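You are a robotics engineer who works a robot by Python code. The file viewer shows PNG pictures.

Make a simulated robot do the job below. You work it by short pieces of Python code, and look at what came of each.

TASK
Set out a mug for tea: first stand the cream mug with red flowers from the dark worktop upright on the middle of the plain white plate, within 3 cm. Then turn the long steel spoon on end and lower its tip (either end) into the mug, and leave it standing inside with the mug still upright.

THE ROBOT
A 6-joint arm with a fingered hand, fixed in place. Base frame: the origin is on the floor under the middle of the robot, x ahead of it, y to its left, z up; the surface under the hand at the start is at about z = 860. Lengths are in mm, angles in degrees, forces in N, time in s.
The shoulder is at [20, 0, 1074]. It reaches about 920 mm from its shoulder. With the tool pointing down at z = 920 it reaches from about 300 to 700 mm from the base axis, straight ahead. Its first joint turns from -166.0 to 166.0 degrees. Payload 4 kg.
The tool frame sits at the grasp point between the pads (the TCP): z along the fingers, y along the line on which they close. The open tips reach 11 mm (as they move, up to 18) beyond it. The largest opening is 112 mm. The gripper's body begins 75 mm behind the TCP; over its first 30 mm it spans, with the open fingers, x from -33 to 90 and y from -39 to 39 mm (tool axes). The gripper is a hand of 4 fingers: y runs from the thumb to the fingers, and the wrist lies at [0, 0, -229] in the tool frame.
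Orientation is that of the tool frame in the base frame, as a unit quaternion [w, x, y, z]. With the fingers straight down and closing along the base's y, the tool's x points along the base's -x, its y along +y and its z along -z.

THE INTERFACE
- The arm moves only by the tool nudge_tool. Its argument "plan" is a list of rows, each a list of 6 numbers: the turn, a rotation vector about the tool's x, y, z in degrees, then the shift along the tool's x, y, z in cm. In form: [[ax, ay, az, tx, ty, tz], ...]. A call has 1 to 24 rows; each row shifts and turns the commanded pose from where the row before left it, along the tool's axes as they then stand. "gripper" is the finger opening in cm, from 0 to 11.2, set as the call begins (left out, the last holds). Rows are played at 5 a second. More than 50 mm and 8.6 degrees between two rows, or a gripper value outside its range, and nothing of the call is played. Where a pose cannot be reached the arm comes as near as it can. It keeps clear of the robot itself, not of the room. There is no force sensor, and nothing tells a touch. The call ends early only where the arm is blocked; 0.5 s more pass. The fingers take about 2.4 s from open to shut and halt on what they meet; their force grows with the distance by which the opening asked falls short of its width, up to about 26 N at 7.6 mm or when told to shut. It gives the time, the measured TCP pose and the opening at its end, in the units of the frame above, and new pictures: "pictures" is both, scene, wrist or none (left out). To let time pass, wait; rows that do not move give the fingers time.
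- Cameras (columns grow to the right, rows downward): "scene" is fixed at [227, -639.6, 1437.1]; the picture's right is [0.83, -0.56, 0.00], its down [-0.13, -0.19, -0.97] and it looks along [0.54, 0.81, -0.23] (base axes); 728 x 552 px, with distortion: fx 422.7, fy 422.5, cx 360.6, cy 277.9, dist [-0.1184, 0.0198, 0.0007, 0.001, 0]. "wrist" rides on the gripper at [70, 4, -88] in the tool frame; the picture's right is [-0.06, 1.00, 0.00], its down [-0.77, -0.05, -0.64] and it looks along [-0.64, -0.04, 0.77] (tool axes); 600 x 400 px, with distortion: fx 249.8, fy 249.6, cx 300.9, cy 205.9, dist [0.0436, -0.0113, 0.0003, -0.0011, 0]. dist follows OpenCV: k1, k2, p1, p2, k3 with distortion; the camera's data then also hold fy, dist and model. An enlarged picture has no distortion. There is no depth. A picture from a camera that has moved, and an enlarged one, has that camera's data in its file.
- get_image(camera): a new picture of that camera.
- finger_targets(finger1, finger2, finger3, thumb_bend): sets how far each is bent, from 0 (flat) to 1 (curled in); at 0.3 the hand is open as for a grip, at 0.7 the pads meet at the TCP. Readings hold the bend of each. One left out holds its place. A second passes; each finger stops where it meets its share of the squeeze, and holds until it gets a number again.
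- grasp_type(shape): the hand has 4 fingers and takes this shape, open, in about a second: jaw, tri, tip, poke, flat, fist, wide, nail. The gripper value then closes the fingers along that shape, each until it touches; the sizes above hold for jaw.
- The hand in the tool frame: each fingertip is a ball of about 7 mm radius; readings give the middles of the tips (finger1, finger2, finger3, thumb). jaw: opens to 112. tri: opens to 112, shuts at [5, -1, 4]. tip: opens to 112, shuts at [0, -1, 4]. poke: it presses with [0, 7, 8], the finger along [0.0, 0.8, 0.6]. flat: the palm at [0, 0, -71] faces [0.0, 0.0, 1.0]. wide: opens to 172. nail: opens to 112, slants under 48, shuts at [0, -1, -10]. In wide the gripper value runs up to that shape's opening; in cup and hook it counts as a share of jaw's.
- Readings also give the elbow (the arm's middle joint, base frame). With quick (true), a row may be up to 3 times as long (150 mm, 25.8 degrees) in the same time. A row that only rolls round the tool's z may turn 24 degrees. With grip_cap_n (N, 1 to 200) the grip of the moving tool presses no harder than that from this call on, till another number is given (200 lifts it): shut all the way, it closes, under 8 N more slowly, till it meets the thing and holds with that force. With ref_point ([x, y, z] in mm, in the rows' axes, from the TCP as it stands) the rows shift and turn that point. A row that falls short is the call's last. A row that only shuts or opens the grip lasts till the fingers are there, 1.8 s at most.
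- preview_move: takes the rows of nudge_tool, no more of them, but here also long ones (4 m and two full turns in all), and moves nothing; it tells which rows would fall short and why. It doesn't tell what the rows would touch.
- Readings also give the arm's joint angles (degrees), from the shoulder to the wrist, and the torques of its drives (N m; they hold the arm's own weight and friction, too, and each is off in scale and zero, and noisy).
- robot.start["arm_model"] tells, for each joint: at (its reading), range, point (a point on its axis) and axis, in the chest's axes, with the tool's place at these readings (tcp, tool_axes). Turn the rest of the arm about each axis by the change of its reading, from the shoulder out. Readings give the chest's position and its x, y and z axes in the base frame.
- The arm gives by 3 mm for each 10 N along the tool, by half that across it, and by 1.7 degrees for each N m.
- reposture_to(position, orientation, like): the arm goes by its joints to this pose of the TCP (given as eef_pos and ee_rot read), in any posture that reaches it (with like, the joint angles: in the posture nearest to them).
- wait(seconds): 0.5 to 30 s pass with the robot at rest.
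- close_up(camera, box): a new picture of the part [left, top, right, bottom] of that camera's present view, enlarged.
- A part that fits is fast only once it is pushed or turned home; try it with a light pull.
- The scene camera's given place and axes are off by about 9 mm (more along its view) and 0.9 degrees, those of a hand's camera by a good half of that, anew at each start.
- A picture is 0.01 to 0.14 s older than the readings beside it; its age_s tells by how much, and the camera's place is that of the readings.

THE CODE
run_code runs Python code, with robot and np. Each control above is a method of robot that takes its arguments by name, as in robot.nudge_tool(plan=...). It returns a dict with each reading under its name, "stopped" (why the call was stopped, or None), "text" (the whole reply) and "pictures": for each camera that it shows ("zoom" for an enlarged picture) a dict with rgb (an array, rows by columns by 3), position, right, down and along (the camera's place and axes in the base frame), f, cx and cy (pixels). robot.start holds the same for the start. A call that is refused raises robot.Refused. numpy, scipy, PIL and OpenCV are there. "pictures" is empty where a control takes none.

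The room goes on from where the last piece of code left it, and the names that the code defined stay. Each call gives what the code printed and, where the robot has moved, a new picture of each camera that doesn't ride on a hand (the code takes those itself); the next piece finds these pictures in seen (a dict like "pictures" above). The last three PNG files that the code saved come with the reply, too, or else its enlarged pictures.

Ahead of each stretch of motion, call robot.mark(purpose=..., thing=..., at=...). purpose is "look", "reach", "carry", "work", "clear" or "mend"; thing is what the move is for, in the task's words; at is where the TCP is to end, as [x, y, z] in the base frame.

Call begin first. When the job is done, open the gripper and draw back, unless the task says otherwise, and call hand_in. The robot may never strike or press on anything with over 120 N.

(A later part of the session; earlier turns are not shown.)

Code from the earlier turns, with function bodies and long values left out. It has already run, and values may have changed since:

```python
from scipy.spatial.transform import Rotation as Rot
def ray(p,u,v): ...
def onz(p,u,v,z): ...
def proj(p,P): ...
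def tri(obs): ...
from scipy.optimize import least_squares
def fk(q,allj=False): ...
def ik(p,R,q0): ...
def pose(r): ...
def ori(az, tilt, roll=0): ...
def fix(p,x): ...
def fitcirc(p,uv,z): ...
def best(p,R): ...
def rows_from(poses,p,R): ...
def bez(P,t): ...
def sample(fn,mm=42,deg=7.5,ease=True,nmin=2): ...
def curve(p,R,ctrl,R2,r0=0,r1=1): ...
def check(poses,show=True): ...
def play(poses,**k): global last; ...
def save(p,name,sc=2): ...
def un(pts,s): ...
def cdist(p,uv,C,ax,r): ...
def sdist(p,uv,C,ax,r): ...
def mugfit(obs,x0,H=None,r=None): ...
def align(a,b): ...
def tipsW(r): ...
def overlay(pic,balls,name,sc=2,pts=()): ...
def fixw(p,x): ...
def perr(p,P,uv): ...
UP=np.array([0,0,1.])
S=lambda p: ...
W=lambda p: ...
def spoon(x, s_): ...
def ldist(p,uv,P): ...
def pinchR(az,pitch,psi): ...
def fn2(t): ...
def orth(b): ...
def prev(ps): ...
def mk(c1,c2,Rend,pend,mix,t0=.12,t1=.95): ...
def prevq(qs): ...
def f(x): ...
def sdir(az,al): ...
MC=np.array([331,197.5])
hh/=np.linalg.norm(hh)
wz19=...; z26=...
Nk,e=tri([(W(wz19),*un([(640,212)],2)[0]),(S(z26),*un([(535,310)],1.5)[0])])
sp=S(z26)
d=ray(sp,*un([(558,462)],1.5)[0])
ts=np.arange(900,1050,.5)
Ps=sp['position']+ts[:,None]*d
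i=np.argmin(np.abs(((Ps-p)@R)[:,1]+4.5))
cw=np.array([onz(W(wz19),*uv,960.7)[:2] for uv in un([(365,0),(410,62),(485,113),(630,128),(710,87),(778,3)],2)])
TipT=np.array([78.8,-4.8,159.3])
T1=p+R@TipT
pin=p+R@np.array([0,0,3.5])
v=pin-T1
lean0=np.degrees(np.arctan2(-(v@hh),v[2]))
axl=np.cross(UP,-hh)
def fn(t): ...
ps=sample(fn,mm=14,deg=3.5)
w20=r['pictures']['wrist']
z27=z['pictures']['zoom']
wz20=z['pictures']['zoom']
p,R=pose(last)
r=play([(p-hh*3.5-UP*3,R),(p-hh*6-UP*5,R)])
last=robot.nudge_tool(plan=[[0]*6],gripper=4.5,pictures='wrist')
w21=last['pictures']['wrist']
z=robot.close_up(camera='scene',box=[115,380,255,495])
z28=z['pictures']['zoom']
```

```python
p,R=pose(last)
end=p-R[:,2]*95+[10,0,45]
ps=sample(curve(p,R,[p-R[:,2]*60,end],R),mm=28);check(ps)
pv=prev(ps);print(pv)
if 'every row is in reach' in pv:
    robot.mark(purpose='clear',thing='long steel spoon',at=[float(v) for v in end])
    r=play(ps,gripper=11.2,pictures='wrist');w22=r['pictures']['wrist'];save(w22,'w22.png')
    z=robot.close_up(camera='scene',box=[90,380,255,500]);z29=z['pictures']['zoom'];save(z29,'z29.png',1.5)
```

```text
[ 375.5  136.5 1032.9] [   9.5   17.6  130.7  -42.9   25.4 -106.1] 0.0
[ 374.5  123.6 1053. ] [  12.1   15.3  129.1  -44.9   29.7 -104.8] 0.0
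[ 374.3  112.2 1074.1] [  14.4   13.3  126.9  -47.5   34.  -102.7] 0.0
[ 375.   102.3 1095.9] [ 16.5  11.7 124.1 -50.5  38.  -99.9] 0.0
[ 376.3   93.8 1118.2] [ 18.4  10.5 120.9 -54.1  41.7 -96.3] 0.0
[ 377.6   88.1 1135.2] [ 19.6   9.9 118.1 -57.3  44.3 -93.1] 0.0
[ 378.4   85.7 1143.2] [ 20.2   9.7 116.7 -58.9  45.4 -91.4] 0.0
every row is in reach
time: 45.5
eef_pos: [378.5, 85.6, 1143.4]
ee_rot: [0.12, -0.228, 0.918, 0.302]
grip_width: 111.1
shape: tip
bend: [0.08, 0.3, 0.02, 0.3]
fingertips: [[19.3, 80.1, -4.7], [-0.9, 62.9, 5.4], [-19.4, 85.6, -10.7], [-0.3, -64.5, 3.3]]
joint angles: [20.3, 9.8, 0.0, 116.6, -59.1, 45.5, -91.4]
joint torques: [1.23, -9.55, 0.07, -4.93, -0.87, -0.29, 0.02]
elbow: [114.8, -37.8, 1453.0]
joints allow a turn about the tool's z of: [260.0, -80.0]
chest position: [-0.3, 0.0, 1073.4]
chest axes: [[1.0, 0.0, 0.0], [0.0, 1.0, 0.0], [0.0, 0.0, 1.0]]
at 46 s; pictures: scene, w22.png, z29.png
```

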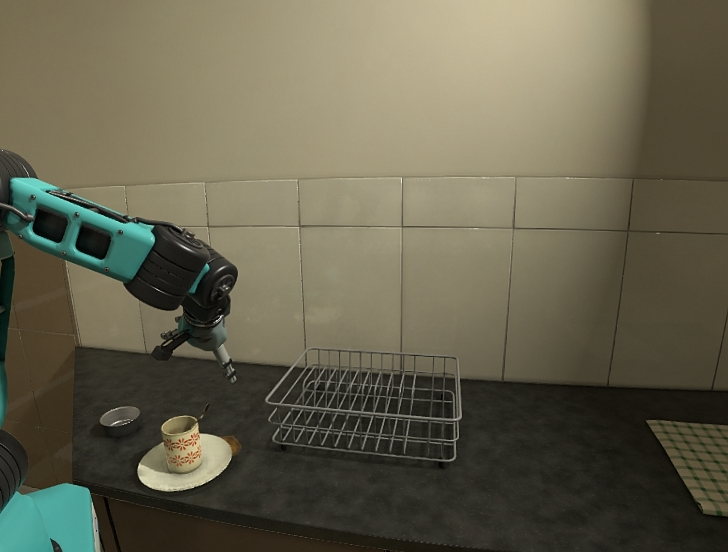

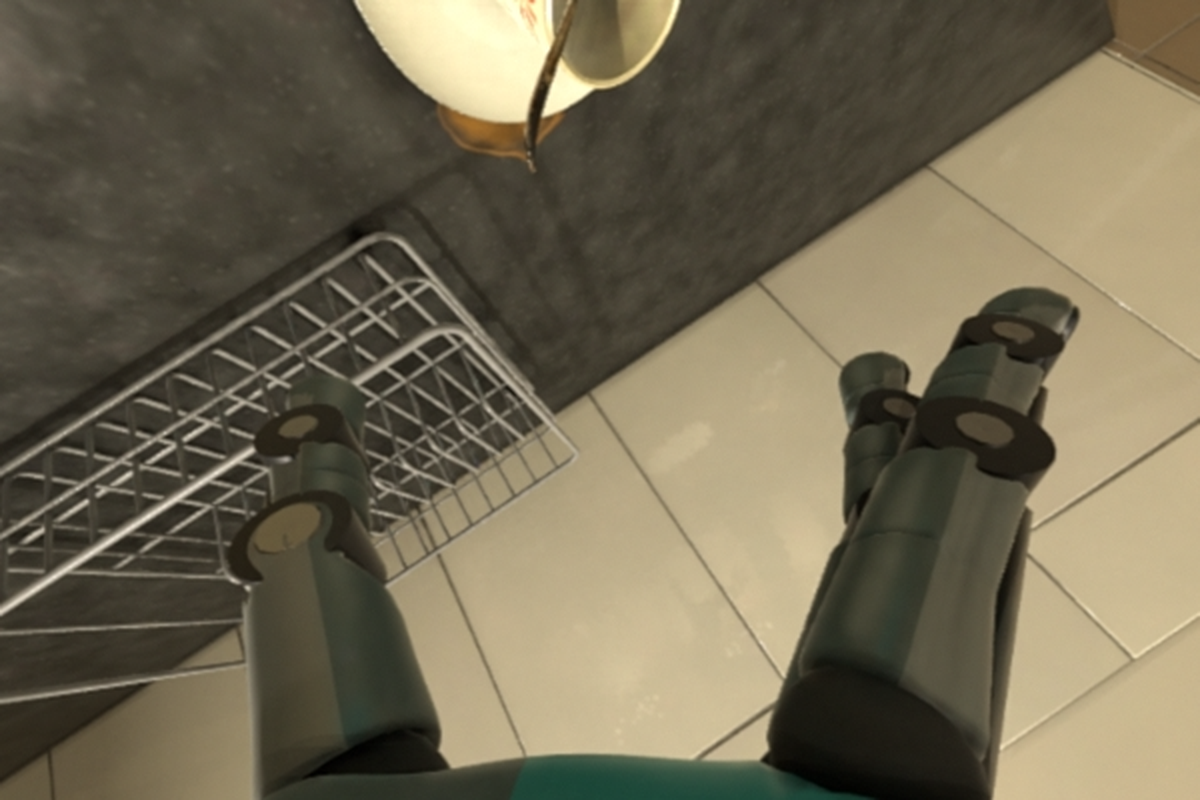

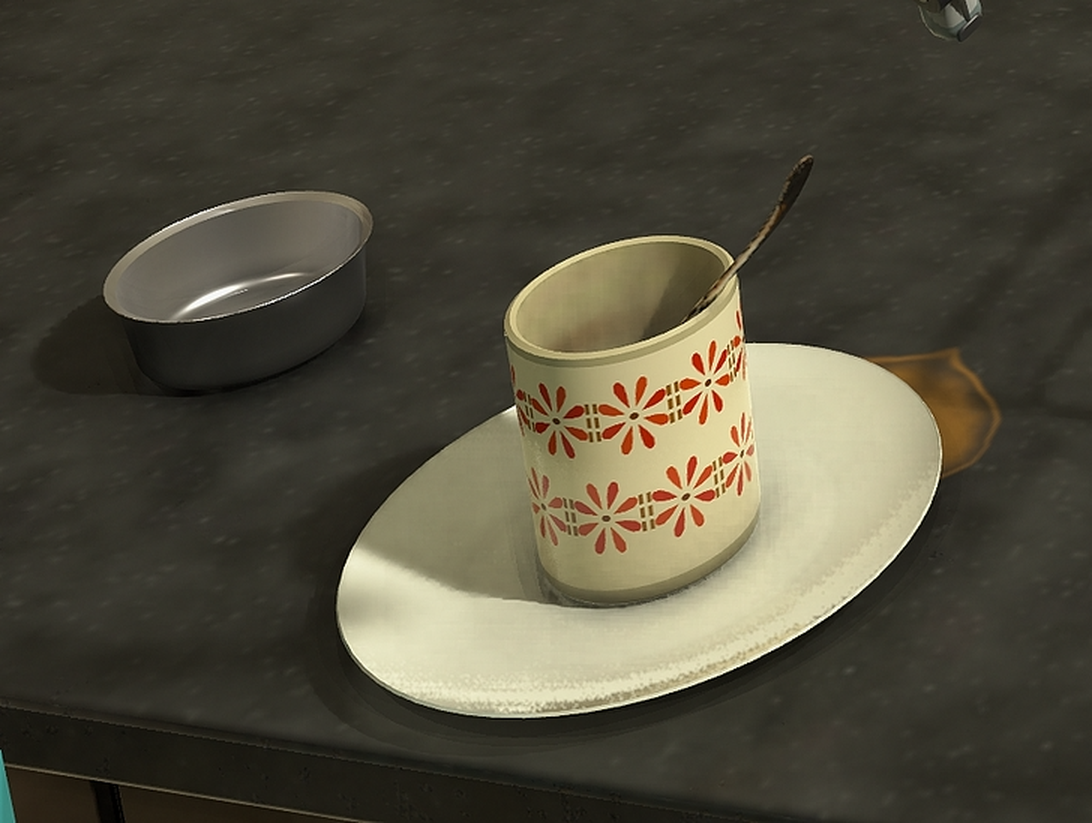

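```python
Zf=S(z29)
m=fitcirc(Zf,un([(504,325),(525,287),(580,254),(660,235),(715,243),(738,272),(700,322),(640,348),(570,359),(520,348)],1.5),960.7)[0]
pl=fitcirc(Zf,un([(336,605),(360,535),(430,460),(505,410),(780,343),(880,362),(941,445),(900,550),(780,650),(640,703),(520,717),(390,686)],1.5),876.7)[0]
bw=fitcirc(Zf,un([(104,288),(135,243),(220,204),(310,191),(373,220),(330,275),(250,309),(175,322),(120,313)],1.5),897.5)[0]
print('mug',m,'plate',pl,'offset',np.linalg.norm(m[:2]-pl[:2]),'bowl',bw)
En,e=tri([(W(w22),*un([(533,171)],2)[0]),(Zf,*un([(810,156)],1.5)[0])]);print('handle end',En,e)
v=En[:2]-m[:2];d=np.linalg.norm(v)-32.5;print('lean',np.degrees(np.arctan2(d,En[2]-960.7)),'length outside',np.hypot(d,En[2]-960.7))
```

```text
mug [331.1 197.2  37. ] plate [332.  195.3  98.3] offset 2.0910586297470224 bowl [221.5 427.6  47.5]
handle end [ 385.3  139.  1023.4] [0.24470904607159363, 0.24470904607161334]
lean 36.9052771667089 length outside 78.36566386817222
at 46 s; pictures: none, as the robot has not moved
```

Request:
hand_in()

```text
Handed in.
```

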